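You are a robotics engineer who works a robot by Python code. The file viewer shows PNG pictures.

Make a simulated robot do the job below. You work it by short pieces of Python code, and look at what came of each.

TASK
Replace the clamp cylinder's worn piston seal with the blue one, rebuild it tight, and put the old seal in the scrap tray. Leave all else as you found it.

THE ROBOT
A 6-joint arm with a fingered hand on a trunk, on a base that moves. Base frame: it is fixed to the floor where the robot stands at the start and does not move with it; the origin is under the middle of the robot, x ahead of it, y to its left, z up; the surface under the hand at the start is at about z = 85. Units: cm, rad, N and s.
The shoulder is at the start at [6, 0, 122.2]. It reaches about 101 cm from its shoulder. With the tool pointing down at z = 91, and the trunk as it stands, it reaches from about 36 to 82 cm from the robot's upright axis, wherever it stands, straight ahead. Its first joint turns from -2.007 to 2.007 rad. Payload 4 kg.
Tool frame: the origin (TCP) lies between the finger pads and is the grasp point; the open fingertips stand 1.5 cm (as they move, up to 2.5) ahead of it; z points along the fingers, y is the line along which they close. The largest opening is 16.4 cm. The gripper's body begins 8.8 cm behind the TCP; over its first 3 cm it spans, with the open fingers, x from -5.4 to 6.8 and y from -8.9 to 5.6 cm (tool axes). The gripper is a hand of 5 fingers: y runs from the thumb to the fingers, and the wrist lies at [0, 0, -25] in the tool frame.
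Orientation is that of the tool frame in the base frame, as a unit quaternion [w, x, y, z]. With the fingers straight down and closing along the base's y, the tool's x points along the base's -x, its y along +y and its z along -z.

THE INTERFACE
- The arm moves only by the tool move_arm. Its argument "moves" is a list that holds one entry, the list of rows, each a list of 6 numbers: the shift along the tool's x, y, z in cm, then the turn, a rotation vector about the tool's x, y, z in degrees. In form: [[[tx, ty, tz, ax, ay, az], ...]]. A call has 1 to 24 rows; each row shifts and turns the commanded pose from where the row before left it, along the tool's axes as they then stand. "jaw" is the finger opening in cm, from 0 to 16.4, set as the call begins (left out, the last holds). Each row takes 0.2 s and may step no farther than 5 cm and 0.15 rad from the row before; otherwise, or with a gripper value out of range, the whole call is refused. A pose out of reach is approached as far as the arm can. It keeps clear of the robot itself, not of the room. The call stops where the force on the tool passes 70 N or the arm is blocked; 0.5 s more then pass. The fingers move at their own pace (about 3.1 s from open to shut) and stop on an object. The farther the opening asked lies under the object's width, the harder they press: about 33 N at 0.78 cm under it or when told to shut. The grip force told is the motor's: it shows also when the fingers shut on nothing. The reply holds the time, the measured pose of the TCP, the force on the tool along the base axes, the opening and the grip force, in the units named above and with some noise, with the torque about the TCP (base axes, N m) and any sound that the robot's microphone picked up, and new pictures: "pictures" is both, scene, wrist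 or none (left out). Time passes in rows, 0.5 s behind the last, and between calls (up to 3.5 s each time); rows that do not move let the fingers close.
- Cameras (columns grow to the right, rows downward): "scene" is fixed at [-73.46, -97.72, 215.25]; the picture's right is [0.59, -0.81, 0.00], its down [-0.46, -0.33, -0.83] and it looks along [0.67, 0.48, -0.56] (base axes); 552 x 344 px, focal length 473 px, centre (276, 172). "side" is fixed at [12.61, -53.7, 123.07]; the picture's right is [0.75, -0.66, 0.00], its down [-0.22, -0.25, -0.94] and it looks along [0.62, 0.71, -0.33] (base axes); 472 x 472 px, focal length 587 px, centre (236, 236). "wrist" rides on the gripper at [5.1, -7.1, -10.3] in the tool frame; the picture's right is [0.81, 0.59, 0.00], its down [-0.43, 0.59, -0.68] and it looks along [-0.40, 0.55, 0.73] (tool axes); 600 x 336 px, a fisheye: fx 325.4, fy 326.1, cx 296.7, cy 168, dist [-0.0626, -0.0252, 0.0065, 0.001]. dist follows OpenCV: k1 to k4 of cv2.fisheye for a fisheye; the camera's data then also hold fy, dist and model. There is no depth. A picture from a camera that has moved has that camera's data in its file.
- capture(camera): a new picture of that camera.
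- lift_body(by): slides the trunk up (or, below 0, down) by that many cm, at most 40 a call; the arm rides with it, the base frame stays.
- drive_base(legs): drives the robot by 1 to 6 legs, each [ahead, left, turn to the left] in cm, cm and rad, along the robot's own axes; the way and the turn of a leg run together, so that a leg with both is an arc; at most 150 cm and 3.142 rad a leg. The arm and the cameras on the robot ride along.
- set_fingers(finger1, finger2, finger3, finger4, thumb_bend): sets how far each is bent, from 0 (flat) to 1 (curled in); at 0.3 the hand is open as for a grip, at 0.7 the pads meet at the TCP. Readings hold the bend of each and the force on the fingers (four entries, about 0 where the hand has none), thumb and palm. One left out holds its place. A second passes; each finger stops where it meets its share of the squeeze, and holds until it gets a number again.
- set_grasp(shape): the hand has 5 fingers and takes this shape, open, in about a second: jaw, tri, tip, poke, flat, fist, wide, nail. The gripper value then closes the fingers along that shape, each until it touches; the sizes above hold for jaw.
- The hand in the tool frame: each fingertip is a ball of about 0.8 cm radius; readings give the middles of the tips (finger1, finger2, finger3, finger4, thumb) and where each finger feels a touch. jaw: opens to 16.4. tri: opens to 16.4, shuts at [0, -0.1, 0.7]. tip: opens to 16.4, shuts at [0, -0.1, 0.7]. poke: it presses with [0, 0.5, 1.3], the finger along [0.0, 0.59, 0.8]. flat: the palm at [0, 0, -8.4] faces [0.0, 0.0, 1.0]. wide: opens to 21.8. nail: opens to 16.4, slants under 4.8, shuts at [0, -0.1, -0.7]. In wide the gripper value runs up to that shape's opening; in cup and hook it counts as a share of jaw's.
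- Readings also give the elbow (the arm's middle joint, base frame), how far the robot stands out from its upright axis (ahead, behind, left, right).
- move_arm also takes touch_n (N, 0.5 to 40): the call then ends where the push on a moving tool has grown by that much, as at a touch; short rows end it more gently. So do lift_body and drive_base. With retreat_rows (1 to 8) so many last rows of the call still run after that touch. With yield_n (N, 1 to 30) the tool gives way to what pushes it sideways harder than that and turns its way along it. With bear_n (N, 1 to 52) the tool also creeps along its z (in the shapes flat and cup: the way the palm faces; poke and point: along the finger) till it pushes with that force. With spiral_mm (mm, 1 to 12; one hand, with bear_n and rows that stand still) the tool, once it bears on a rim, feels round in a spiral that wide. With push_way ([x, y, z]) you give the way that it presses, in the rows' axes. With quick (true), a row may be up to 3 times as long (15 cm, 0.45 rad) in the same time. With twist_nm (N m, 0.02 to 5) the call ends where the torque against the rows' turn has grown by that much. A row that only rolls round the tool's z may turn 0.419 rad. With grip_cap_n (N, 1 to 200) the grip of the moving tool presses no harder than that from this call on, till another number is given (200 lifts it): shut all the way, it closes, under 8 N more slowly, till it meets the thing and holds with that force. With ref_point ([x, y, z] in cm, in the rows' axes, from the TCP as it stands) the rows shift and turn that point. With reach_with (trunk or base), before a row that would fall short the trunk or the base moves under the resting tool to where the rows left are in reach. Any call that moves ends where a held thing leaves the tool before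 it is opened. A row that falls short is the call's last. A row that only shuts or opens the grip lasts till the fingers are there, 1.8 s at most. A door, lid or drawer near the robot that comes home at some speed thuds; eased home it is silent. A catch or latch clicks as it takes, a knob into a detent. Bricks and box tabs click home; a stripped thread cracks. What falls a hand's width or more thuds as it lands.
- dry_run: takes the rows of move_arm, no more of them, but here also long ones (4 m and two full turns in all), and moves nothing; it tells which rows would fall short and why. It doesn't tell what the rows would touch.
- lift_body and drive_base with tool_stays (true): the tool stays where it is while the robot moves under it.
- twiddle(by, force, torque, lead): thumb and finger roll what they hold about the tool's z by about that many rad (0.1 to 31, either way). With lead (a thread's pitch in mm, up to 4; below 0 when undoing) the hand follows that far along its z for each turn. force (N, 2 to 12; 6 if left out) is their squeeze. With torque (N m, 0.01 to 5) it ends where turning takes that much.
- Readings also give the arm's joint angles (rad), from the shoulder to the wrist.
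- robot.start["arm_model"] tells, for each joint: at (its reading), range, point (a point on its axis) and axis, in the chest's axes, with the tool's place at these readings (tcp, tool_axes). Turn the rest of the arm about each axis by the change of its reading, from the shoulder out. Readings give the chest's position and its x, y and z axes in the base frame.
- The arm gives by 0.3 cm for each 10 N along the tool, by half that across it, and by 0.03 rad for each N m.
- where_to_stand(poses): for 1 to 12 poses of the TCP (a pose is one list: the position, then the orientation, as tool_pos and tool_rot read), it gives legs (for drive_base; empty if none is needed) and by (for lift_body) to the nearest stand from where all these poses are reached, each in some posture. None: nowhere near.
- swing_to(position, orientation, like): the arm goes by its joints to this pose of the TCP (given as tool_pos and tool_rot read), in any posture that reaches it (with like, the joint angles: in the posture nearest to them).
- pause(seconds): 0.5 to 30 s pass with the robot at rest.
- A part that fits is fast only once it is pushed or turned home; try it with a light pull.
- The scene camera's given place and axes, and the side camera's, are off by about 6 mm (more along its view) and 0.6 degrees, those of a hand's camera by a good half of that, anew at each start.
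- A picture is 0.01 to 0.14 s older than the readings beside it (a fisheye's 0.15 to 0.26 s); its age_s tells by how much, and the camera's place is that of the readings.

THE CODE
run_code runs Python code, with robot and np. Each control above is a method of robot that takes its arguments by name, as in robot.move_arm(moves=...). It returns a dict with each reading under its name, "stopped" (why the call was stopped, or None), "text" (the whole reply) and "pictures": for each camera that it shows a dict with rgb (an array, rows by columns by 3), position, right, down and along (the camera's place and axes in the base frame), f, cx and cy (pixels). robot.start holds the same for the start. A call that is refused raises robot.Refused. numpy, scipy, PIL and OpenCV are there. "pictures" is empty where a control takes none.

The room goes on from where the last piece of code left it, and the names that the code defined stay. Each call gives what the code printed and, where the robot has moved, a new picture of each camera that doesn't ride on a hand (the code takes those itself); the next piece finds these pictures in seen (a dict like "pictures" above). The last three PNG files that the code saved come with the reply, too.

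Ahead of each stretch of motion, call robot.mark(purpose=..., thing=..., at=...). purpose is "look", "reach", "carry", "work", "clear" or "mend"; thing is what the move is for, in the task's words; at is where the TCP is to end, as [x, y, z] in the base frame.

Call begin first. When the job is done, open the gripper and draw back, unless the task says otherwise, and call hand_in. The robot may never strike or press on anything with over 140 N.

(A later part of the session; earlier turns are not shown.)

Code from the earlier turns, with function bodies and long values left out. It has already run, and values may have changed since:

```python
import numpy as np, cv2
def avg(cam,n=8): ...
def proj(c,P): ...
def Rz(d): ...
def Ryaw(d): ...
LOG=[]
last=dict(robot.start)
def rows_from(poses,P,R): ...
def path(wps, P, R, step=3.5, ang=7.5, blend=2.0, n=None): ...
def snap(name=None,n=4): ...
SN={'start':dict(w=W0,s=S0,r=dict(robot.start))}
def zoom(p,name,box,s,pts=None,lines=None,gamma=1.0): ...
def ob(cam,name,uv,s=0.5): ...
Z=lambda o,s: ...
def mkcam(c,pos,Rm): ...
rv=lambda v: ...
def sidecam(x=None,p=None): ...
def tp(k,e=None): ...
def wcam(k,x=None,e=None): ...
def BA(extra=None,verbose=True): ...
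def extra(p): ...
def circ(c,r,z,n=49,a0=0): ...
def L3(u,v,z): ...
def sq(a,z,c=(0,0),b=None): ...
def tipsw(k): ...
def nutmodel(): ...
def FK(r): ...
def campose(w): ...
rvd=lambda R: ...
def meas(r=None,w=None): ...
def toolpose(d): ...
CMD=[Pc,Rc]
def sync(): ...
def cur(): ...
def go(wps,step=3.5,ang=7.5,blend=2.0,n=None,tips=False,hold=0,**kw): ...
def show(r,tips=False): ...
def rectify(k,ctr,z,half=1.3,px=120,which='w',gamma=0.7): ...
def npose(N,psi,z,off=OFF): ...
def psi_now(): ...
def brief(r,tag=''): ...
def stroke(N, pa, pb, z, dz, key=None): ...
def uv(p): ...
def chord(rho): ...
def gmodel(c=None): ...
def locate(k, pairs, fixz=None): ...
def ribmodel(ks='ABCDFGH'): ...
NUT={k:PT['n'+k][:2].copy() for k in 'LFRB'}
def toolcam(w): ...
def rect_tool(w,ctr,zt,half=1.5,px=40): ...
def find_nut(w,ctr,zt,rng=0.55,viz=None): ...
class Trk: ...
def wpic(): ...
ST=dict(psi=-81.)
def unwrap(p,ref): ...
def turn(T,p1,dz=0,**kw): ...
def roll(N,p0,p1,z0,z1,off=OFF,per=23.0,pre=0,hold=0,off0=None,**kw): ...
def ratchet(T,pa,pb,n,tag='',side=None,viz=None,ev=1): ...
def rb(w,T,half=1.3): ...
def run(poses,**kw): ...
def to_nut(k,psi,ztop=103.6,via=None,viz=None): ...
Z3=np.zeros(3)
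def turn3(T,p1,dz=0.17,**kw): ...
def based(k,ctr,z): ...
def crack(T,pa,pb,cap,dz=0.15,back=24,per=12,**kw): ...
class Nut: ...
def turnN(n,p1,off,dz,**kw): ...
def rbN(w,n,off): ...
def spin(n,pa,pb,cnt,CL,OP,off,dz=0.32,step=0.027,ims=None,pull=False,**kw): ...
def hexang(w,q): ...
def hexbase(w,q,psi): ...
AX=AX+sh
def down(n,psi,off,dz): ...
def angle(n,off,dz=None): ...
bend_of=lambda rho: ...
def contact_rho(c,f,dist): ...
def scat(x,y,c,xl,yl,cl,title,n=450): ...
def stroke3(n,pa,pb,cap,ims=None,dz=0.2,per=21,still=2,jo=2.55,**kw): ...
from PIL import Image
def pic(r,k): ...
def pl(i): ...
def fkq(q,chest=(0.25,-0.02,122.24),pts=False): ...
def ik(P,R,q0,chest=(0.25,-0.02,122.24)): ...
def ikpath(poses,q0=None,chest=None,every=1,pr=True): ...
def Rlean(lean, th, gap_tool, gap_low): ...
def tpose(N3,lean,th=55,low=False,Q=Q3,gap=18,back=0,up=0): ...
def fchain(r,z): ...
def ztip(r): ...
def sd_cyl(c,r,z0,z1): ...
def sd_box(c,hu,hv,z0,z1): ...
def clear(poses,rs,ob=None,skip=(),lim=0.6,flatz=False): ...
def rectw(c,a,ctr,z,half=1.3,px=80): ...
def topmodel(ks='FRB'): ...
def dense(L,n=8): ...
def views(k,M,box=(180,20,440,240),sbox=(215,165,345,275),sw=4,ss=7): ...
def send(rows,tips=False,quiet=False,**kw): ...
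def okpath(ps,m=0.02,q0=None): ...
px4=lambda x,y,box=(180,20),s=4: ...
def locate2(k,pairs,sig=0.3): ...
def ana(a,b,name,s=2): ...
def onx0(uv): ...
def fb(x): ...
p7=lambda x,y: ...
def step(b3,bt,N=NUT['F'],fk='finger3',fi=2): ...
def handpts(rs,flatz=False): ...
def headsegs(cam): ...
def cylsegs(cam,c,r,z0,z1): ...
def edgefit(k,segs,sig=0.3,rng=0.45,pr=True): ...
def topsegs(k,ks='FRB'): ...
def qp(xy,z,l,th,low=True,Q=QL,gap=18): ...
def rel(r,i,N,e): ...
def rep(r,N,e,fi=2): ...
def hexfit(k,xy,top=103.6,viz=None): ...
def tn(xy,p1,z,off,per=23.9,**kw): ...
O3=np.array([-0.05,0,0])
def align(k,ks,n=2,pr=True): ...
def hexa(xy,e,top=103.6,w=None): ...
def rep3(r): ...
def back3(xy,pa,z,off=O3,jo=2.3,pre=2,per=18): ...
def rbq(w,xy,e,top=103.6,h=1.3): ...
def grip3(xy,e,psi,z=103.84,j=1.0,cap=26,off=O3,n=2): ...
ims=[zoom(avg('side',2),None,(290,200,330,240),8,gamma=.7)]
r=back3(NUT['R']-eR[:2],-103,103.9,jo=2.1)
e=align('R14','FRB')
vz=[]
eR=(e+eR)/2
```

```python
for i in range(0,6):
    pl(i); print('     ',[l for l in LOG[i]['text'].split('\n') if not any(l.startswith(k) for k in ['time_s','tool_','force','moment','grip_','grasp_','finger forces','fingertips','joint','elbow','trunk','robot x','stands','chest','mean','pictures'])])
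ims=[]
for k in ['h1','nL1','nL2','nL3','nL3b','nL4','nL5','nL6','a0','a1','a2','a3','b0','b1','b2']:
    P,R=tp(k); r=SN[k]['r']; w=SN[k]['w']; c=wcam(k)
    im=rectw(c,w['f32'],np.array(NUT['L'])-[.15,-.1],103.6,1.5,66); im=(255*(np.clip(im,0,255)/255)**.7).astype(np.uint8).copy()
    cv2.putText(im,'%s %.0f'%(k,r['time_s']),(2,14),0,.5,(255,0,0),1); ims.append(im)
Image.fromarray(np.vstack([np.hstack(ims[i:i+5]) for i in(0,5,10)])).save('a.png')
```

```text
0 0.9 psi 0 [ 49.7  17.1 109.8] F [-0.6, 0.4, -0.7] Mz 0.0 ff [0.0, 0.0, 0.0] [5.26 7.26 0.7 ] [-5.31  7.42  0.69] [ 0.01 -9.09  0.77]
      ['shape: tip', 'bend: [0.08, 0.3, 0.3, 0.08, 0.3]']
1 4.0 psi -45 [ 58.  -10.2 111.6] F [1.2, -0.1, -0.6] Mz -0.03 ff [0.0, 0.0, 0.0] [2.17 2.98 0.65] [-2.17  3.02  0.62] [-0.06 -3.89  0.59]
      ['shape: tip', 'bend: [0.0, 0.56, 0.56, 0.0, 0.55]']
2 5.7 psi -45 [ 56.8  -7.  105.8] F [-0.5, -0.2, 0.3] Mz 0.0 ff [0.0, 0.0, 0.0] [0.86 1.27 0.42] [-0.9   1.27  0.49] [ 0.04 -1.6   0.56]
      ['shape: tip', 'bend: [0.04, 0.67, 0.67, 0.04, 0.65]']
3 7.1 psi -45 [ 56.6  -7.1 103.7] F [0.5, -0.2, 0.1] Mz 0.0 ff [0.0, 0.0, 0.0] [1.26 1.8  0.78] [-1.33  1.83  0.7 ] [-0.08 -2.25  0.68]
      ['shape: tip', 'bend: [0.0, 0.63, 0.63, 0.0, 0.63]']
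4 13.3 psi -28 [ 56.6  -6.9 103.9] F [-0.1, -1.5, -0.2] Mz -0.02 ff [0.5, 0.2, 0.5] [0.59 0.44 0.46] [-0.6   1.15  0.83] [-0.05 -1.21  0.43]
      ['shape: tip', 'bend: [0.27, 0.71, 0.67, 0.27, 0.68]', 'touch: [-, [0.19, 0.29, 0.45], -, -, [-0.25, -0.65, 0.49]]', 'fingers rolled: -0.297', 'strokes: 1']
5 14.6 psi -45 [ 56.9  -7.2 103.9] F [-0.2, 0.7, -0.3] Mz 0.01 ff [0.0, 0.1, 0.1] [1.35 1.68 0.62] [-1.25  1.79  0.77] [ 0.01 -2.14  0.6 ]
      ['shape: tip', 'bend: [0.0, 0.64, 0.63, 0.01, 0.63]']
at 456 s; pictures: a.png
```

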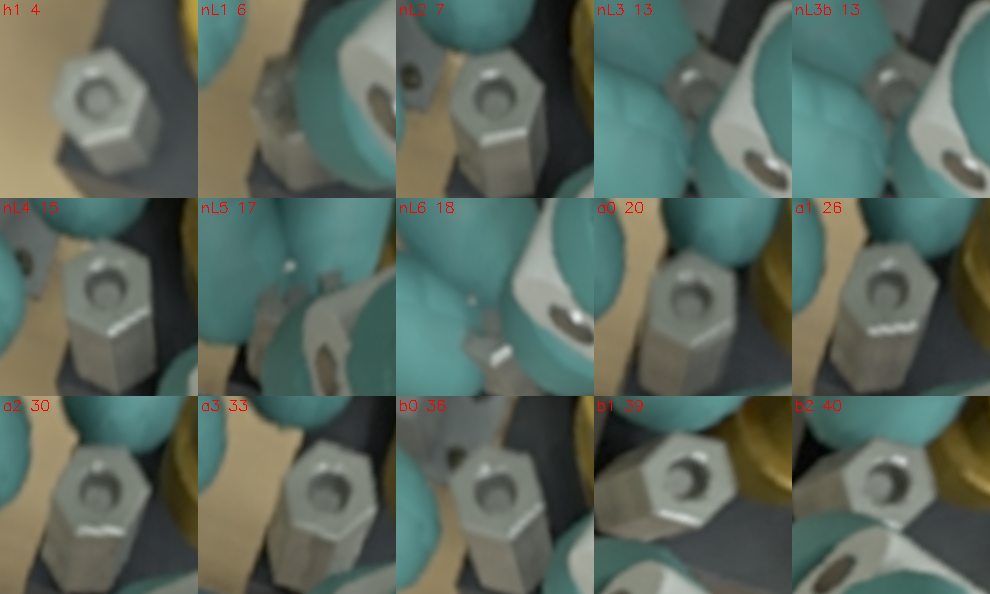

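```python
def crack(k,e,pa,pb,j=0.9,cap=28,zg=103.84,z1=103.56,z2=103.48,top=103.6,ks='FRB',back=True,**kw):
    dz=top-103.6; xy=np.array(NUT[k])-e[:2]
    P0,R0=cur(); ps=[npose(xy,pa,zg+dz-e[2],O3)]*3+[npose(xy,pa,z1+dz-e[2],O3)]
    n=int(np.ceil(abs(pb-pa)/23.5)); ps+=[npose(xy,pa+(pb-pa)*(i+1)/n,z1+dz-e[2]+(z2-z1)*(i+1)/n,O3) for i in range(n)]
    r=send(rows_from(ps,P0,R0),jaw=j,grip_cap_n=cap,quiet=True,**kw); ST['psi']=float(pb) if not r['stopped'] else unwrap(psi_now(),pb); rep3(r)
    if back:
        r2=back3(xy,pa,103.9+dz,jo=2.1); e2=align('tmp',ks,pr=False); print('   e',e2.round(2),'hex',hexa(NUT[k],e2,top)); return r,e2
    return r,e
r,e=crack('R',eR,-103,-42); eR=(e+eR)/2
Image.fromarray(np.hstack([rbq(SN[k]['w'],NUT['R'],eR) for k in('R13','R14','tmp')])).save('c.png')
```

```text
t 457.7 w 1.75 F [-1.5, 2.0, 4.1] Mz -0.11 ff [14.6, 15.4, 25.6] lag [12, 9] rho [1.07 1.42 1.02] z [0.42 0.55 0.33]  
   e [0.1  0.04 0.01] hex (20, 24, 0.47, array([-0.11, -0.02]))
at 460 s; pictures: scene, side, c.png
```

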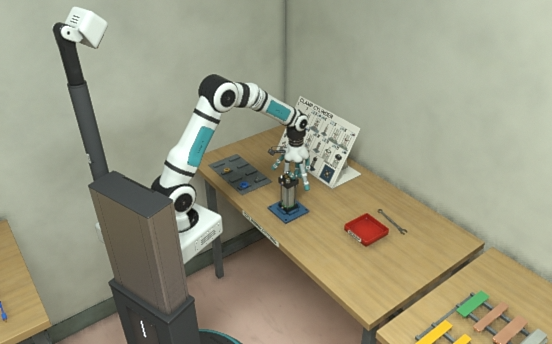

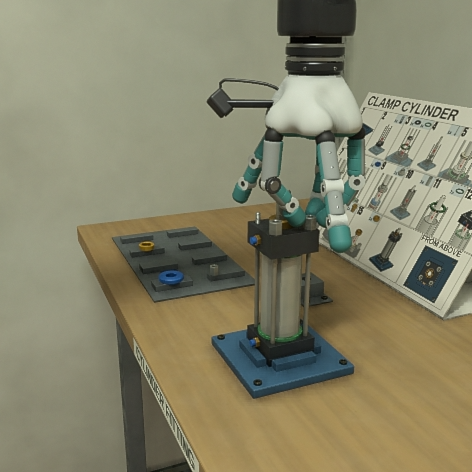

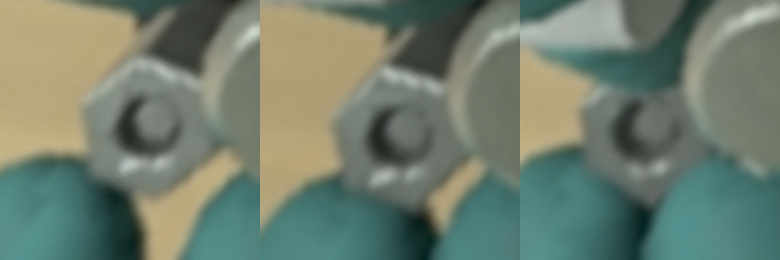

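```python
rep3(last); print(last.get('touch'),last['bend'])
snap('R15',12)
ks=['start','R11','R14','R15']
ims=[zoom(SN[k]['s'],None,(296,205,324,237),16,gamma=.6) for k in ks]
Image.fromarray(np.vstack([np.hstack(ims[:2]),np.hstack(ims[2:4])])).save('a.png')
zoom(SN['R15']['w'],'b.png',(235,70,365,200),7,gamma=.7)
```

```text
t 460.4 w 2.02 F [1.8, 1.7, 0.2] Mz 0.02 ff [1.6, 1.1, 1.3] lag [5, 0] rho [1.37 1.58 1.14] z [0.48 0.53 0.26]  
[None, [0.3, 0.6, 0.48], [-0.6, 0.61, 0.49], None, [-0.17, -0.59, 0.39]] [0.2, 0.68, 0.67, 0.16, 0.65]
at 460 s; pictures: a.png, b.png
```

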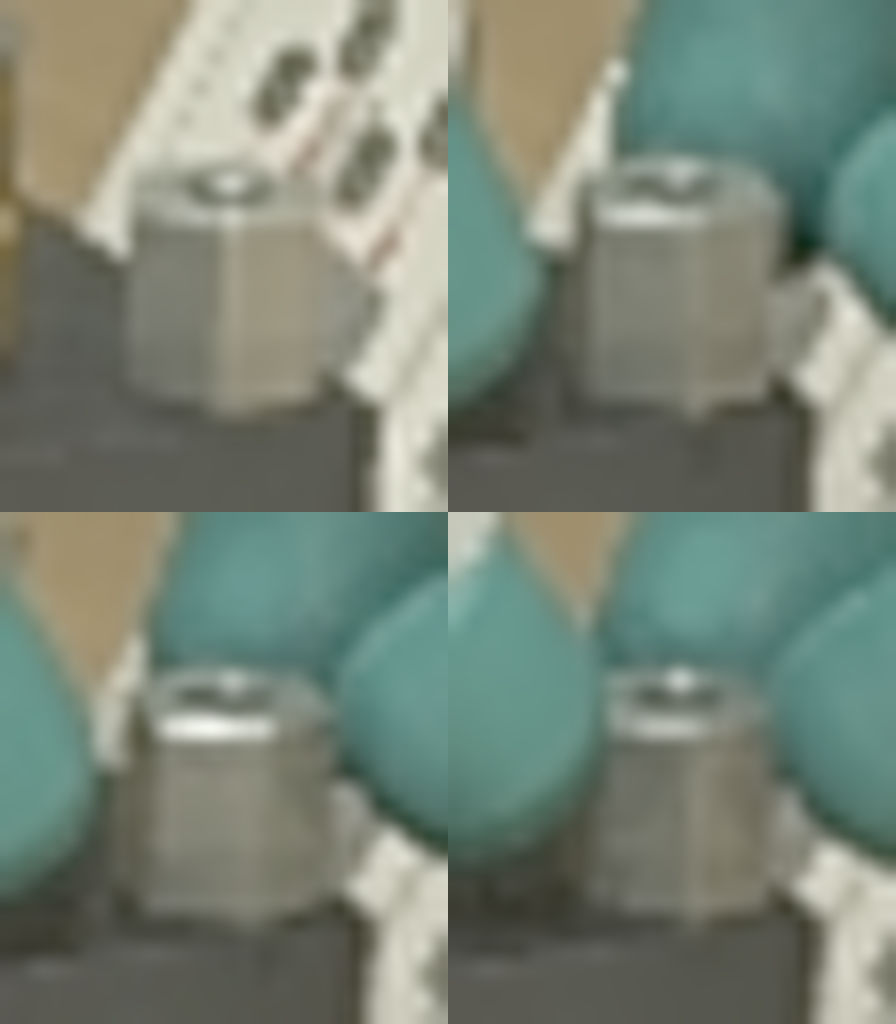

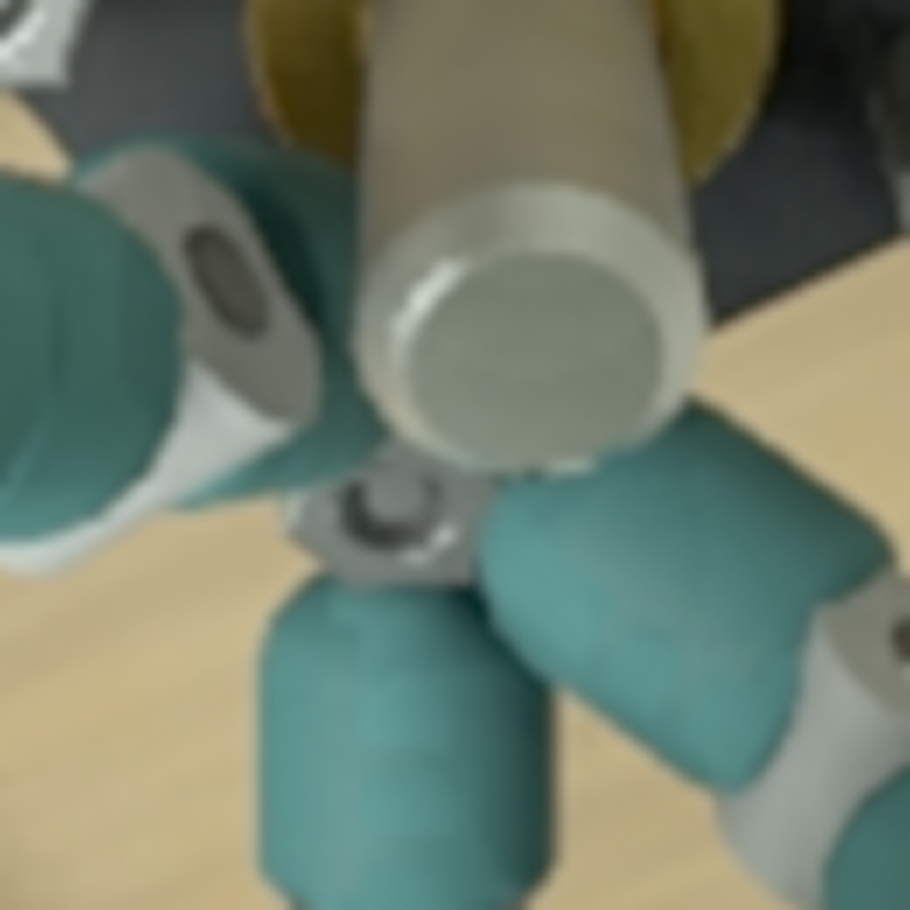

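```python
r=send([[0]*6],jaw=2.6,quiet=True); rep3(r)
snap('R16',3); print(hexa(NUT['R'],eR,w=SN['R16']['w']))
ims=[zoom(SN['R16']['s'],None,(296,205,324,237),12,gamma=.6)]
r,e=crack('R',eR,-103,-79.6,back=False); ims.append(zoom(avg('side',3),None,(296,205,324,237),12,gamma=.6))
r=send([[0]*6]*2,jaw=2.7,quiet=True); rep3(r); snap('R17',3); print(hexa(NUT['R'],eR,w=SN['R17']['w']))
ims.append(zoom(SN['R17']['s'],None,(296,205,324,237),12,gamma=.6))
Image.fromarray(np.hstack(ims)).save('c.png')
```

```text
t 461.3 w 2.56 F [0.8, 0.0, -0.7] Mz 0.0 ff [0.7, 0.0, 0.0] lag [4, -1] rho [1.46 1.78 1.46] z [0.37 0.49 0.32]  
(20, 24, 0.46, array([-0.05,  0.01]))
t 462.8 w 1.82 F [2.1, -3.0, 2.6] Mz -0.03 ff [13.8, 12.9, 19.8] lag [11, 10] rho [1.35 1.29 0.98] z [0.31 0.42 0.29]  
t 464.9 w 2.69 F [-0.6, 1.0, 2.5] Mz -0.01 ff [0.0, 0.1, 0.2] lag [0, 0] rho [2.12 2.05 2.15] z [0.6  0.74 0.65]  
(34, 19, 0.53, array([ 0.1 , -0.07]))
at 465 s; pictures: scene, side, c.png
```

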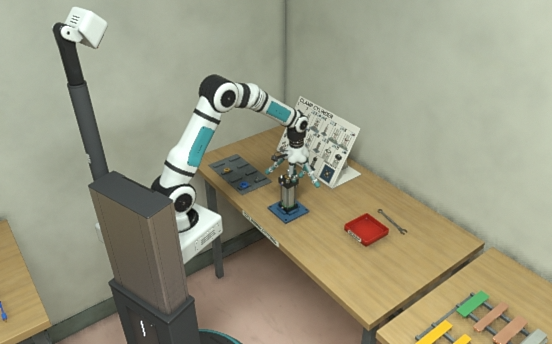

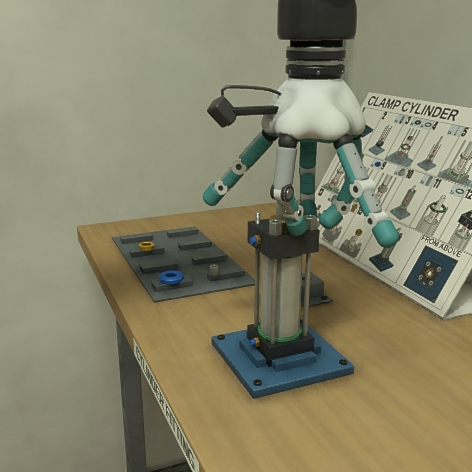

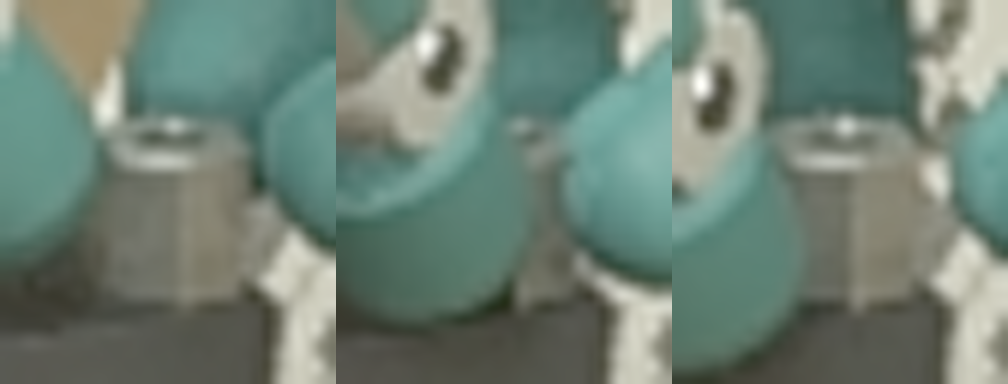

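```python
def hop(k0,k1,p1,z1=103.9,e=np.zeros(3),off=O3,zt=105.6,bow=0.7,rs=None,lift=None):
    P0,R0=cur(); p0=ST['psi']; a=np.array(NUT[k0]); b=np.array(NUT[k1])-e[:2]; m=(a+b)/2; m=m+bow*(m-AX[:2])/np.linalg.norm(m-AX[:2])
    wps=[(np.r_[P0[:2],zt-0.3],Ryaw(p0+0.08*(p1-p0))),npose(m,(p0+p1)/2,zt+0.2,off),npose(b,p0+0.92*(p1-p0),zt-0.2,off),npose(b,p1,z1-e[2],off)]
    ps=path(wps,P0,R0,step=1.0,ang=8.3,blend=.35); return ps
ps=hop('R','F',-176,e=np.array([0.05,-0.05,0.08])); print(len(ps))
if clear(ps[1:],[11.3,2.15,2.15,11.3,2.15],flatz=True)>-0.15 and okpath(ps):
    robot.mark(purpose='reach',thing='tie-rod nut',at=[float(x) for x in ps[-1][0]])
    r=run(ps+[ps[-1]],quiet=True); ST['psi']=-176.; rep3(r)
    eF=align('F1','FRB',3); print(hexa(NUT['F'],eF),hexfit('F1',np.array(NUT['F'])),hexfit('F1',np.array(NUT['R']))); views('F1',topmodel())
```

```text
15
{'head': (0.01, 'T.3', 13), 'nF': (0.33, 'T.3', 3), 'nR': (0.4, '2.3', 8)}
joint margin [1.72 0.71 0.68 2.86 0.49 1.72] max step 0.14 end [ 0.22  0.42  1.88 -0.    0.84  1.28]
t 468.6 w 2.68 F [-0.2, -0.3, 0.0] Mz -0.04 ff [0.1, 0.1, 0.0] lag [0, 0] rho [2.12 2.05 2.15] z [0.6  0.74 0.65]  
edgefit F1 shift [-0.14 -0.13 -0.08] score 0.62 vs CMD [-0.12 -0.16 -0.01]
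(19, 20, 0.65, array([ 0.27, -0.12])) (22, 0.89, 0.06) (24, 0.85, 0.06)
at 469 s; pictures: scene, side, a.png, b.png
```

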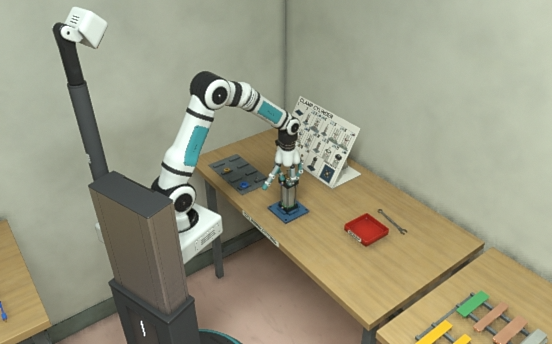

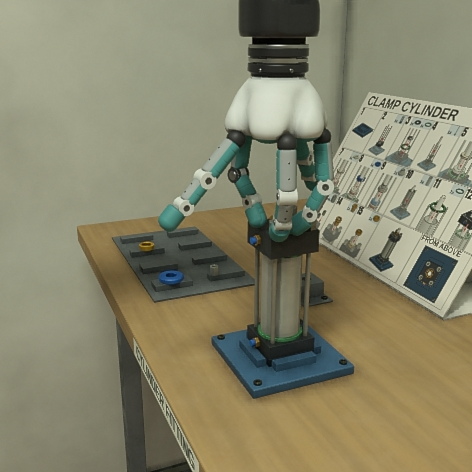

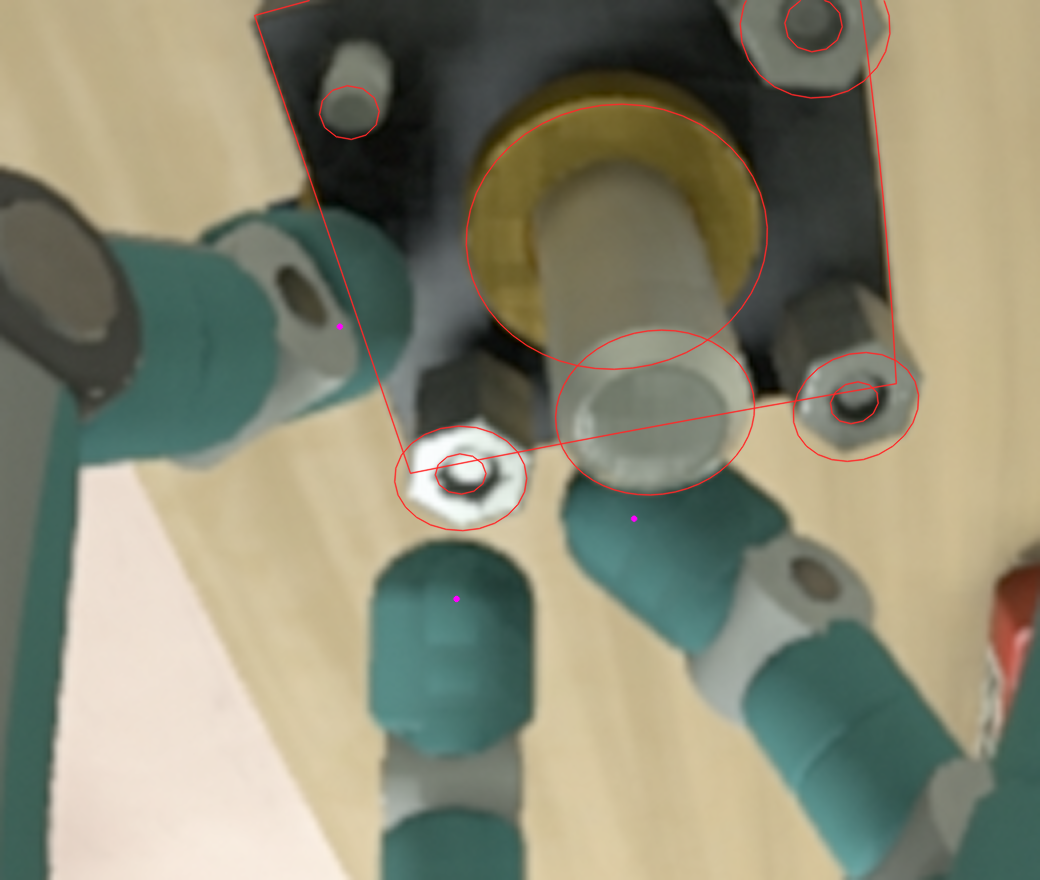

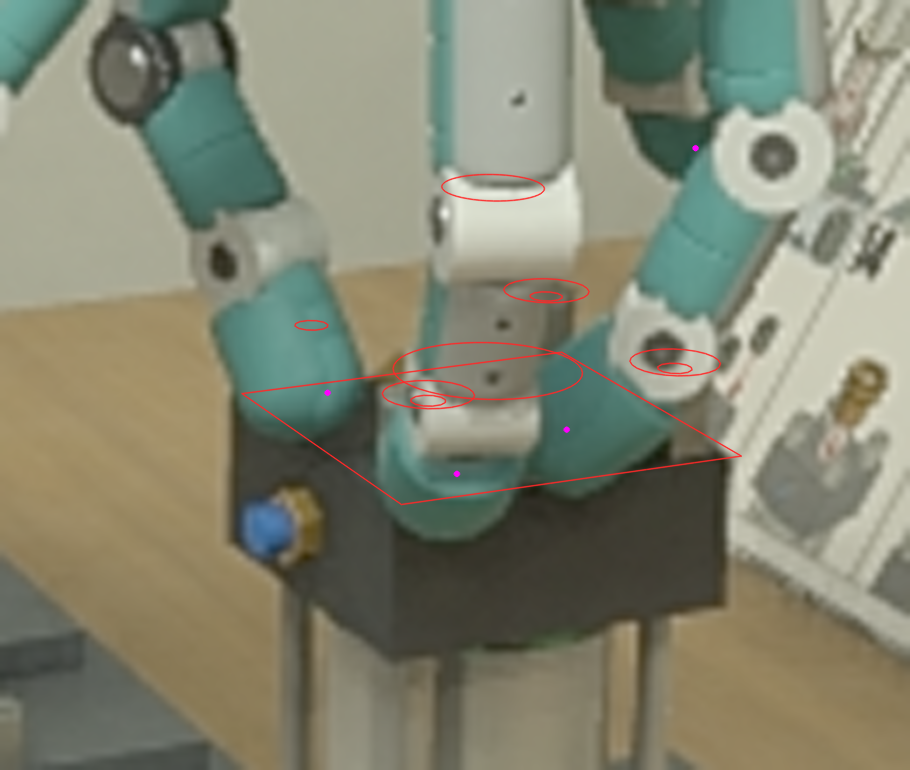

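```python
robot.mark(purpose='work',thing='tie-rod nut',at=[float(x) for x in np.r_[NUT['F'],103.7]])
r,e=crack('F',eF,-176,-146,j=1.05,cap=22,z1=103.72,z2=103.68,back=False); print(r.get('touch'))
P0,R0=cur(); r=send([[0]*6,[0,0,-0.2,0,0,0]],jaw=2.7,quiet=True); rep3(r); e=align('F2','FRB',3); print(hexa(NUT['F'],e),hexfit('F2',np.array(NUT['F'])))
Image.fromarray(np.hstack([rectw(wcam(k),SN[k]['w']['f32'],NUT['F'],103.6,1.3,120).clip(0,255).astype(np.uint8) for k in('F1','F2')])).save('c.png')
```

```text
t 470.2 w 1.77 F [-2.2, -1.3, 1.4] Mz 0.01 ff [10.9, 9.5, 14.7] lag [7, 9] rho [1.31 1.24 1.06] z [0.4  0.41 0.28]  
[None, [0.46, 0.54, 0.41], [-0.5, 0.37, 0.5], None, [0.12, -0.6, 0.3]]
t 471.8 w 2.71 F [-0.3, -0.6, -0.2] Mz -0.04 ff [0.0, 0.3, 0.1] lag [7, 9] rho [1.7  1.63 1.35] z [0.45 0.5  0.24]  
edgefit F2 shift [-0.16 -0.06  0.03] score 0.62 vs CMD [-0.05  0.01  0.11]
(10, 20, 0.56, array([-0.2 ,  0.13])) (18, 0.91, 0.04)
at 472 s; pictures: scene, side, c.png
```

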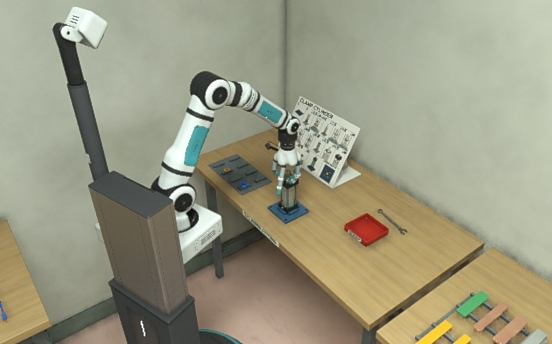

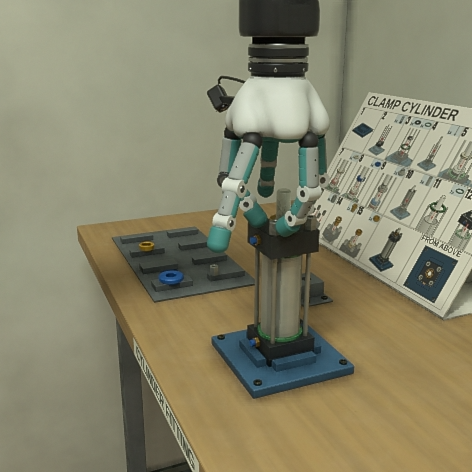

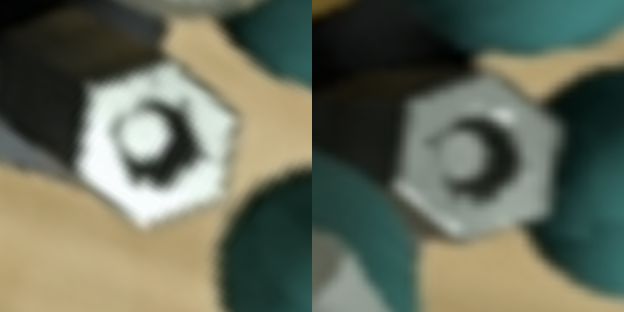

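```python
SP0=np.array([80.0,-42.6,85.6]); SP1=np.array([73.4,-55.9,85.6]); out=[]
for k in SN:
    try: c=wcam(k)
    except Exception as ex: continue
    u=proj(c,np.array([SP0,SP1,(SP0+SP1)/2])); a=SN[k]['w']['f32']
    if (u[:,0]>8).all() and (u[:,0]<592).all() and (u[:,1]>8).all() and (u[:,1]<328).all() and all(np.dot(p-c['position'],c['along'])>0 for p in(SP0,SP1)):
        px=np.array([a[int(y)-4:int(y)+5,int(x)-4:int(x)+5].mean((0,1)) for x,y in u])
        if (px[:,0]-px[:,2]>15).all(): out.append((round(float(np.linalg.norm(u[0]-u[1])),1),k))
print(sorted(out)[::-1])
def rectspan(k,px=40):
    c=wcam(k); d=(SP1-SP0)/np.linalg.norm(SP1-SP0); n=np.array([-d[1],d[0],0]); X,Y=np.meshgrid(np.arange(-4,20,1/px),np.arange(-2.7,2.7,1/px))
    uvp=(proj(c,SP0+X.reshape(-1,1)*d+Y.reshape(-1,1)*n)-.5).astype(np.float32)
    return cv2.remap(SN[k]['w']['f32'],uvp[:,0].reshape(X.shape),uvp[:,1].reshape(X.shape),cv2.INTER_CUBIC).clip(0,255).astype(np.uint8)
Image.fromarray(np.vstack([rectspan(k) for _,k in sorted(out)[::-1][:5]])).save('a.png')
zoom(avg('scene',16),'b.png',(368,200,418,242),20)
```

```text
[(72.9, 'R7'), (72.9, 'R13'), (72.7, 'R14'), (72.4, 'R16'), (72.4, 'R15'), (71.4, 'R3'), (71.2, 'R4'), (70.7, 'tF1'), (64.7, 'h1'), (64.6, 'B1')]
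at 472 s; pictures: a.png, b.png
```

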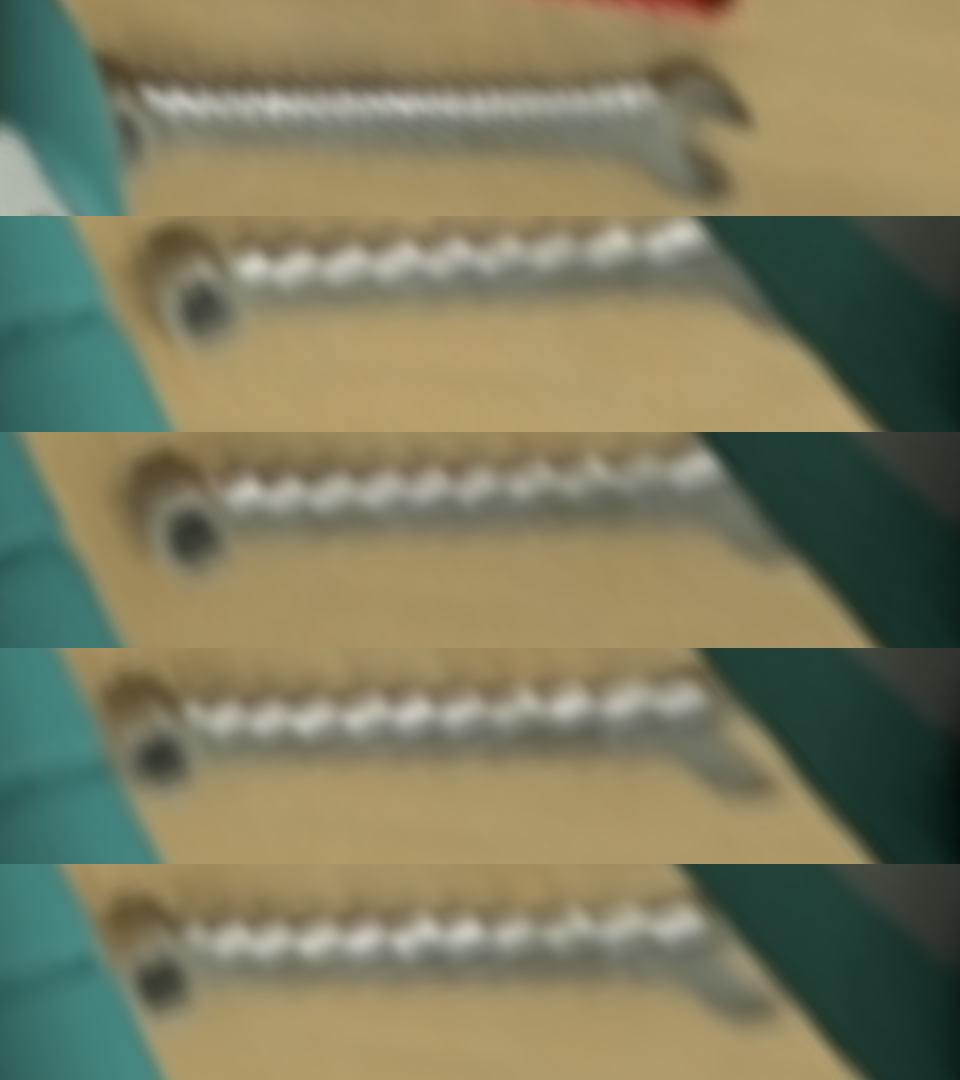

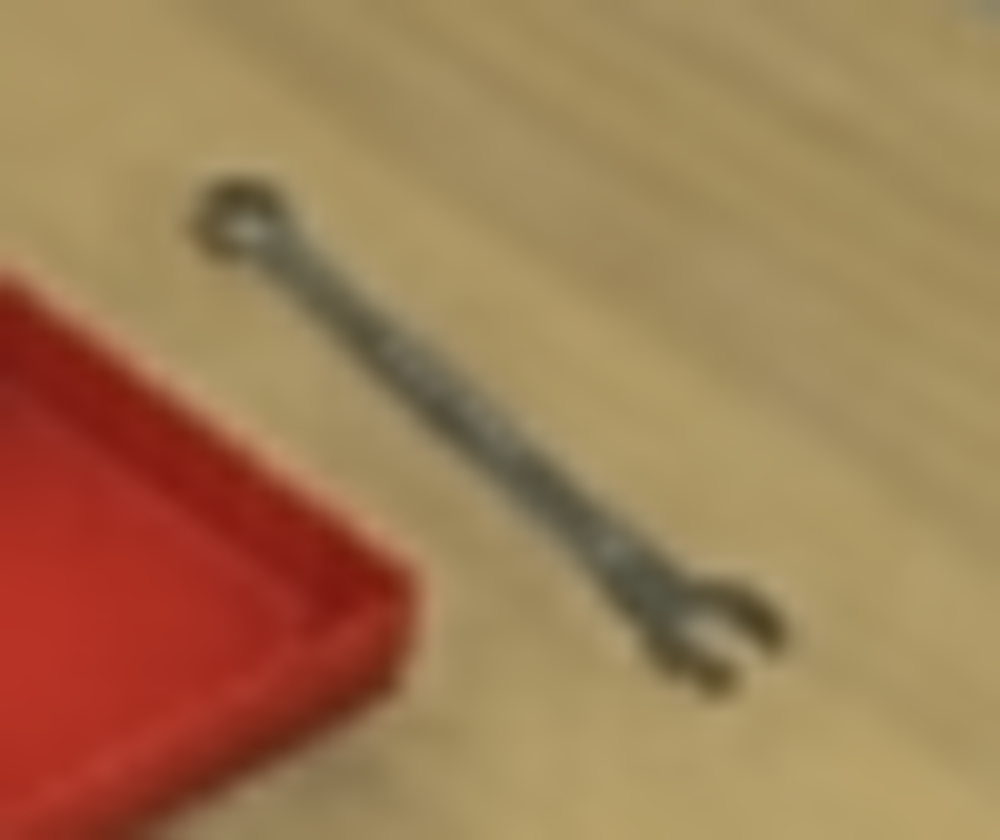

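```python
eF=np.array([-0.08,-0.08,0.06])
r=tn(NUT['F']-eF[:2],-190,103.9,O3,per=22,pre=1,jaw=2.6); rep3(r)
xy=NUT['F']-eF[:2]
r=grip3(NUT['F'],eF,-190,z=103.8,j=1.15,cap=20)
r=send([[0,0,-0.25,0,0,0],[0]*6,[0]*6],quiet=True); rep3(r); print(r['mean force'])
if r['mean force'][2]>-2.5: r=send([[0,0,-0.15,0,0,0],[0]*6,[0]*6],quiet=True); rep3(r); print(r['mean force'])
z=CMD[0][2]
r=tn(xy,-145,z+0.03,O3,per=23); rep3(r); print(r.get('touch'))
r=send([[0]*6]*3,jaw=2.7,quiet=True); rep3(r); e=align('F3','FRB',3); print(hexa(NUT['F'],e),hexfit('F3',np.array(NUT['F'])))
Image.fromarray(np.hstack([rectw(wcam(k),SN[k]['w']['f32'],NUT['F'],103.6,1.3,120).clip(0,255).astype(np.uint8) for k in('F2','F3')])).save('c.png')
```

```text
t 473.2 w 2.46 F [-1.5, -0.3, 0.5] Mz 0.02 ff [0.2, 0.2, 0.0] lag [7, 11] rho [1.7  1.58 1.35] z [0.45 0.43 0.31]  
t 474.3 w 1.81 F [-0.3, -0.6, 0.3] Mz 0.01 ff [6.2, 7.6, 8.7] lag [-5, 6] rho [1.3  1.28 0.97] z [0.48 0.53 0.29]  
t 475.3 w 1.83 F [-0.4, 0.0, -2.3] Mz -0.04 ff [8.0, 9.2, 10.5] lag [-5, 6] rho [1.3  1.28 1.06] z [0.48 0.53 0.28]  
[-0.1, -0.36, -3.59]
t 476.2 w 1.79 F [-2.5, -1.3, -1.5] Mz -0.05 ff [9.9, 8.4, 11.8] lag [5, 6] rho [1.37 1.07 0.98] z [0.51 0.39 0.27]  
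[None, [0.53, 0.67, 0.56], [-0.34, 0.47, 0.42], None, [0.11, -0.45, 0.35]]
t 478.1 w 2.73 F [0.5, 0.7, 0.8] Mz -0.01 ff [0.1, 0.1, 0.0] lag [1, 2] rho [2.13 2.09 2.15] z [0.59 0.6  0.65]  
edgefit F3 shift [ 0.01 -0.13 -0.08] score 0.60 vs CMD [ 0.04 -0.08  0.04]
(20, 20, 0.6, array([-0.05, -0.07])) (20, 0.85, 0.11)
at 478 s; pictures: scene, side, c.png
```

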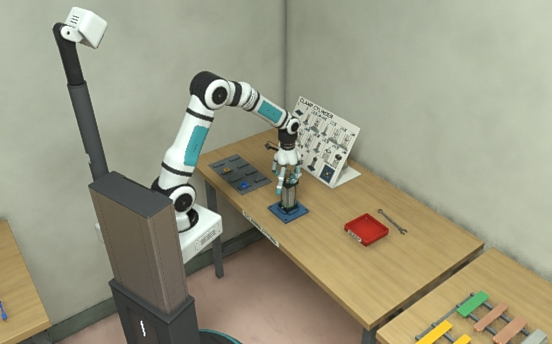

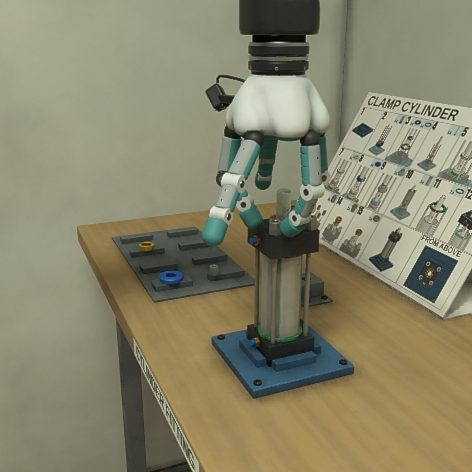

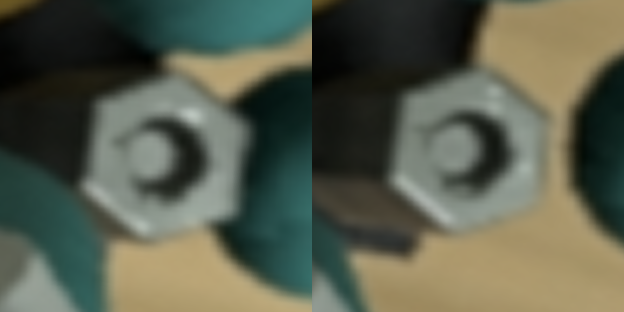

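```python
eF=np.array([-0.04,-0.08,0.05]); xy=NUT['F']-eF[:2]
r=tn(xy,-193,103.9,O3,per=23.9,jaw=2.6)
r=grip3(NUT['F'],eF,-193,z=103.82,j=1.15,cap=20)
r=tn(xy,-165,CMD[0][2]-0.05,O3,per=15); rep3(r); print(r.get('touch'))
r=send([[0]*6]*3,jaw=2.7,quiet=True); rep3(r); e=align('F4','FRB',3); print(hexa(NUT['F'],e),hexfit('F4',np.array(NUT['F'])))
Image.fromarray(np.hstack([rectw(wcam(k),SN[k]['w']['f32'],NUT['F'],103.6,1.3,120).clip(0,255).astype(np.uint8) for k in('F3','F4')])).save('c.png')
```

```text
t 480.3 w 1.68 F [0.9, -1.7, -0.1] Mz 0.02 ff [8.9, 8.7, 12.0] lag [-4, 7] rho [1.35 1.26 1.07] z [0.53 0.44 0.28]  
t 481.2 w 1.64 F [0.9, -1.9, 0.1] Mz -0.11 ff [8.2, 13.0, 15.0] lag [11, 19] rho [1.33 1.55 1.07] z [0.52 0.46 0.28]  
[None, [0.12, 0.69, 0.49], [-0.89, 0.56, 0.47], None, [-0.24, -0.49, 0.4]]
t 483.1 w 2.64 F [0.4, -0.1, 0.3] Mz 0.02 ff [0.0, 0.0, 0.0] lag [0, 2] rho [2.09 2.12 2.11] z [0.58 0.65 0.61]  
edgefit F4 shift [-0.13 -0.14 -0.15] score 0.66 vs CMD [ 0.06 -0.    0.04]
(18, 21, 0.64, array([-0.07,  0.03])) (20, 0.86, 0.04)
at 483 s; pictures: scene, side, c.png
```

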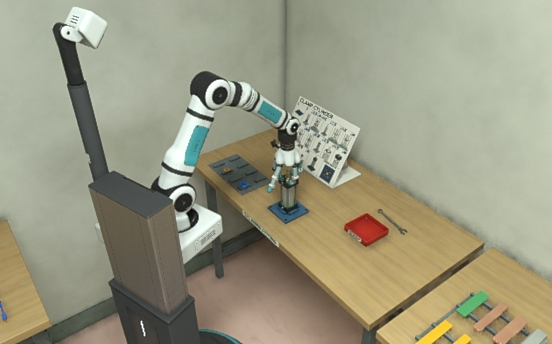

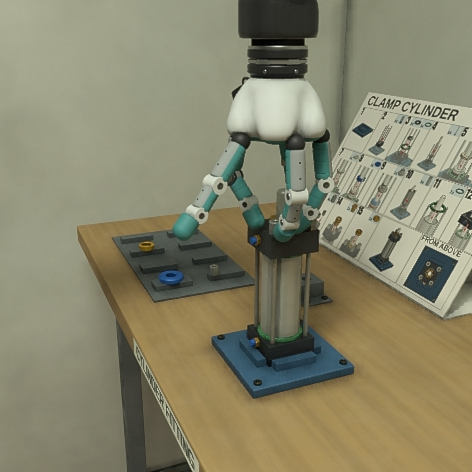

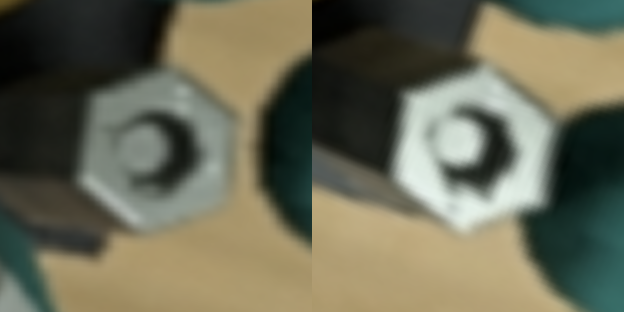

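```python
ims=[]
ks=['nL2','nL4','a0','a1','a2','a3','b0','b1','b2','b3','b4','c0','c1','c2','c3','c4','c5','d0','d1','d2','d3','g0','g1','g2','g3']
for k in ks:
    P,R=tp(k); r=SN[k]['r']; w=SN[k]['w']; c=wcam(k)
    im=rectw(c,w['f32'],np.array(NUT['L'])-[.15,-.1],103.6,1.5,66); im=(255*(np.clip(im,0,255)/255)**.7).astype(np.uint8).copy()
    ps_=(np.degrees(2*np.arctan2(r['tool_rot'][2],r['tool_rot'][1]))-180+273)%360-273
    cv2.putText(im,'%s t%.0f p%.0f f%.0f'%(k,r['time_s'],ps_,max(r['finger forces'])),(2,14),0,.5,(255,0,0),1); ims.append(im)
Image.fromarray(np.vstack([np.hstack(ims[i:i+5]) for i in range(0,25,5)])).save('a.png')
for i in range(24,48): pl(i)
```

```text
24 46.3 psi -127 [ 56.7  -7.2 103.9] F [-1.2, -0.3, 3.6] Mz 0.01 ff [0.1, 0.0, 0.3] [0.88 1.09 0.74] [-6.74  9.25 -0.83] [-0.02 -1.2   0.7 ]
25 47.7 psi -37 [ 57.   -7.2 103.8] F [0.6, -0.5, 0.9] Mz 0.01 ff [2.0, 0.0, 2.1] [0.66 0.98 0.78] [-6.74  9.25 -0.83] [-0.01 -0.97  0.75]
26 48.8 psi -37 [ 57.   -7.3 103.9] F [-0.1, 0.8, 0.5] Mz 0.03 ff [0.0, 0.1, 0.0] [1.16 1.53 0.72] [-6.74  9.25 -0.83] [ 0.02 -1.75  0.69]
27 50.1 psi -127 [ 56.8  -7.5 103.8] F [0.1, -0.6, 0.4] Mz 0.0 ff [0.0, 0.1, 0.0] [1.09 1.39 0.59] [-6.74  9.25 -0.83] [ 0.02 -1.75  0.69]
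28 51.3 psi -127 [ 56.7  -7.3 103.8] F [0.2, 0.5, -0.1] Mz 0.01 ff [1.0, 0.0, 1.2] [0.69 1.02 0.8 ] [-6.74  9.25 -0.83] [ 0.07 -1.01  0.58]
29 52.5 psi -37 [ 57.1  -7.1 104. ] F [0.6, -0.5, 0.4] Mz -0.03 ff [1.9, 0.0, 1.8] [0.65 0.95 0.85] [-6.74  9.25 -0.83] [ 0.02 -1.01  0.75]
30 53.8 psi -37 [ 57.1  -7.1 103.9] F [-1.0, -0.1, -0.2] Mz 0.02 ff [0.0, 0.0, 0.0] [1.09 1.52 0.67] [-6.74  9.25 -0.83] [ 0.06 -1.83  0.76]
31 55.2 psi -127 [ 56.7  -7.4 103.9] F [0.0, 0.0, 0.6] Mz 0.03 ff [0.0, 0.2, 0.0] [0.95 1.44 0.64] [-6.74  9.25 -0.83] [ 0.06 -1.83  0.76]
32 56.4 psi -127 [ 56.6  -7.3 103.9] F [-1.8, 0.5, -0.8] Mz -0.03 ff [0.4, 0.1, 2.5] [0.94 1.13 0.91] [-6.74  9.25 -0.83] [-0.06 -0.8   0.59]
33 57.8 psi -37 [ 57.   -7.4 104.5] F [-1.3, -3.6, 12.2] Mz 0.01 ff [1.3, 0.0, 12.6] [0.9  1.21 0.98] [-6.74  9.25 -0.83] [ 0.04 -0.59  0.53]
34 59.0 psi -37 [ 57.   -7.2 103.9] F [0.2, -0.6, 0.4] Mz 0.04 ff [0.1, 0.0, 0.0] [1.26 1.6  0.87] [-6.74  9.25 -0.83] [ 0.02 -2.    0.65]
35 60.2 psi -127 [ 56.6  -7.5 104. ] F [0.4, 0.1, 0.1] Mz 0.0 ff [0.0, 0.1, 0.0] [1.06 1.51 0.7 ] [-6.74  9.25 -0.83] [-0.11 -1.92  0.65]
36 61.5 psi -127 [ 56.6  -7.5 104.1] F [-2.5, 1.3, 2.8] Mz 0.01 ff [2.7, 0.0, 5.3] [0.88 1.29 0.82] [-6.74  9.25 -0.83] [-0.11 -1.15  0.7 ]
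37 62.7 psi -37 [ 57.   -7.3 104. ] F [1.1, -2.7, 2.7] Mz -0.02 ff [3.0, 0.1, 4.6] [0.73 1.4  0.95] [-6.74  9.25 -0.83] [ 0.03 -1.03  0.71]
38 63.8 psi -37 [ 57.1  -7.3 103.9] F [-0.4, 0.1, 0.1] Mz 0.02 ff [0.0, 0.1, 0.0] [1.08 1.58 0.65] [-6.74  9.25 -0.83] [ 0.02 -1.86  0.57]
39 65.1 psi -127 [ 56.5  -7.5 104. ] F [-0.3, 0.9, 0.3] Mz 0.02 ff [0.0, 0.0, 0.0] [1.08 1.51 0.76] [-6.74  9.25 -0.83] [ 0.02 -1.86  0.57]
40 66.3 psi -127 [ 56.5  -7.3 104. ] F [-2.6, 1.2, 3.3] Mz 0.0 ff [3.1, 0.0, 5.4] [0.94 1.42 0.88] [-6.74  9.25 -0.83] [ 0.05 -0.96  0.81]
41 67.6 psi -36 [ 57.   -7.4 103.9] F [0.0, -2.5, -0.5] Mz -0.03 ff [4.7, 0.0, 6.4] [0.95 1.55 1.02] [-6.74  9.25 -0.83] [ 0.04 -0.28  0.29]
42 68.8 psi -37 [ 56.9  -7.3 104. ] F [-0.3, 0.0, -0.4] Mz 0.0 ff [0.0, 0.1, 0.0] [1.23 1.56 0.83] [-6.74  9.25 -0.83] [-0.01 -1.81  0.62]
43 70.1 psi -127 [ 56.7  -7.5 104. ] F [0.3, -0.2, 0.0] Mz 0.02 ff [0.1, 0.0, 0.1] [1.07 1.56 0.75] [-6.74  9.25 -0.83] [-0.01 -1.81  0.62]
44 71.3 psi -127 [ 56.5  -7.3 104.1] F [-2.2, 0.8, 2.1] Mz 0.01 ff [2.6, 0.1, 5.1] [0.95 1.46 0.84] [-6.74  9.25 -0.83] [ 0.05 -1.16  0.8 ]
45 72.6 psi -37 [ 56.9  -7.4 104.1] F [-1.8, -2.3, 0.5] Mz 0.05 ff [1.6, 0.0, 4.1] [0.96 1.31 0.93] [-6.74  9.25 -0.83] [ 0.02 -1.04  0.75]
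46 73.9 psi -37 [ 56.9  -7.2 104.2] F [0.0, 0.4, -0.4] Mz -0.02 ff [0.1, 0.0, 0.0] [1.13 1.51 0.82] [-6.74  9.25 -0.83] [-0.01 -1.79  0.62]
47 75.2 psi -122 [ 56.6  -7.6 104.1] F [-0.5, 1.0, -0.3] Mz -0.01 ff [0.0, 0.1, 0.1] [1.07 1.5  0.56] [-6.74  9.25 -0.83] [-0.01 -1.79  0.62]
at 483 s; pictures: a.png
```

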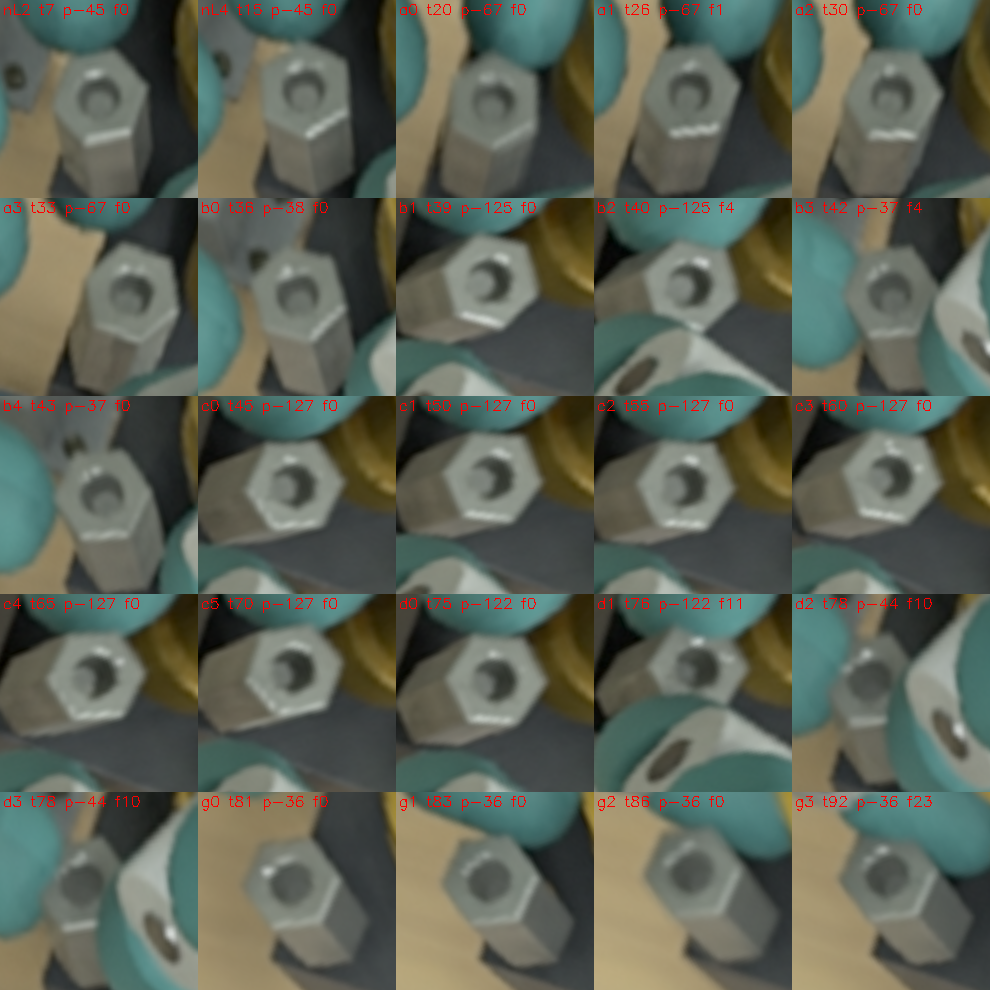

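```python
eF=np.array([0.0,-0.05,0.05]); xy=NUT['F']-eF[:2]
r=grip3(NUT['F'],eF,-165,z=103.82,j=1.15,cap=20,off=Z3)
r=tn(xy,-190,CMD[0][2]-0.05,Z3,per=13); rep3(r); print(r.get('touch'))
r=send([[0]*6]*3,jaw=2.7,quiet=True); rep3(r); e=align('F5','FRB',3); print(hexa(NUT['F'],e),hexfit('F5',np.array(NUT['F'])))
Image.fromarray(np.hstack([rectw(wcam(k),SN[k]['w']['f32'],NUT['F'],103.6,1.3,120).clip(0,255).astype(np.uint8) for k in('F4','F5')])).save('c.png')
```

```text
t 484.9 w 1.51 F [0.6, -1.1, 0.2] Mz 0.0 ff [7.0, 8.7, 11.2] lag [3, 0] rho [1.42 1.26 1.11] z [0.46 0.57 0.47]  
t 485.8 w 1.52 F [-1.3, -0.4, -0.5] Mz 0.03 ff [6.1, 8.2, 9.8] lag [-10, -9] rho [1.3  1.37 1.08] z [0.53 0.59 0.42]  
[None, [0.52, 0.67, 0.56], [-0.24, 0.7, 0.64], None, [-0.01, -0.6, 0.37]]
t 488.3 w 2.59 F [0.0, -0.2, 0.2] Mz -0.03 ff [0.1, 0.0, 0.0] lag [-2, 0] rho [2.16 2.23 2.17] z [0.7  0.67 0.71]  
edgefit F5 shift [-0.13 -0.19 -0.09] score 0.67 vs CMD [ 0.03 -0.06  0.02]
(17, 19, 0.46, array([ 0.15, -0.15])) (12, 0.86, 0.08)
at 488 s; pictures: scene, side, c.png
```

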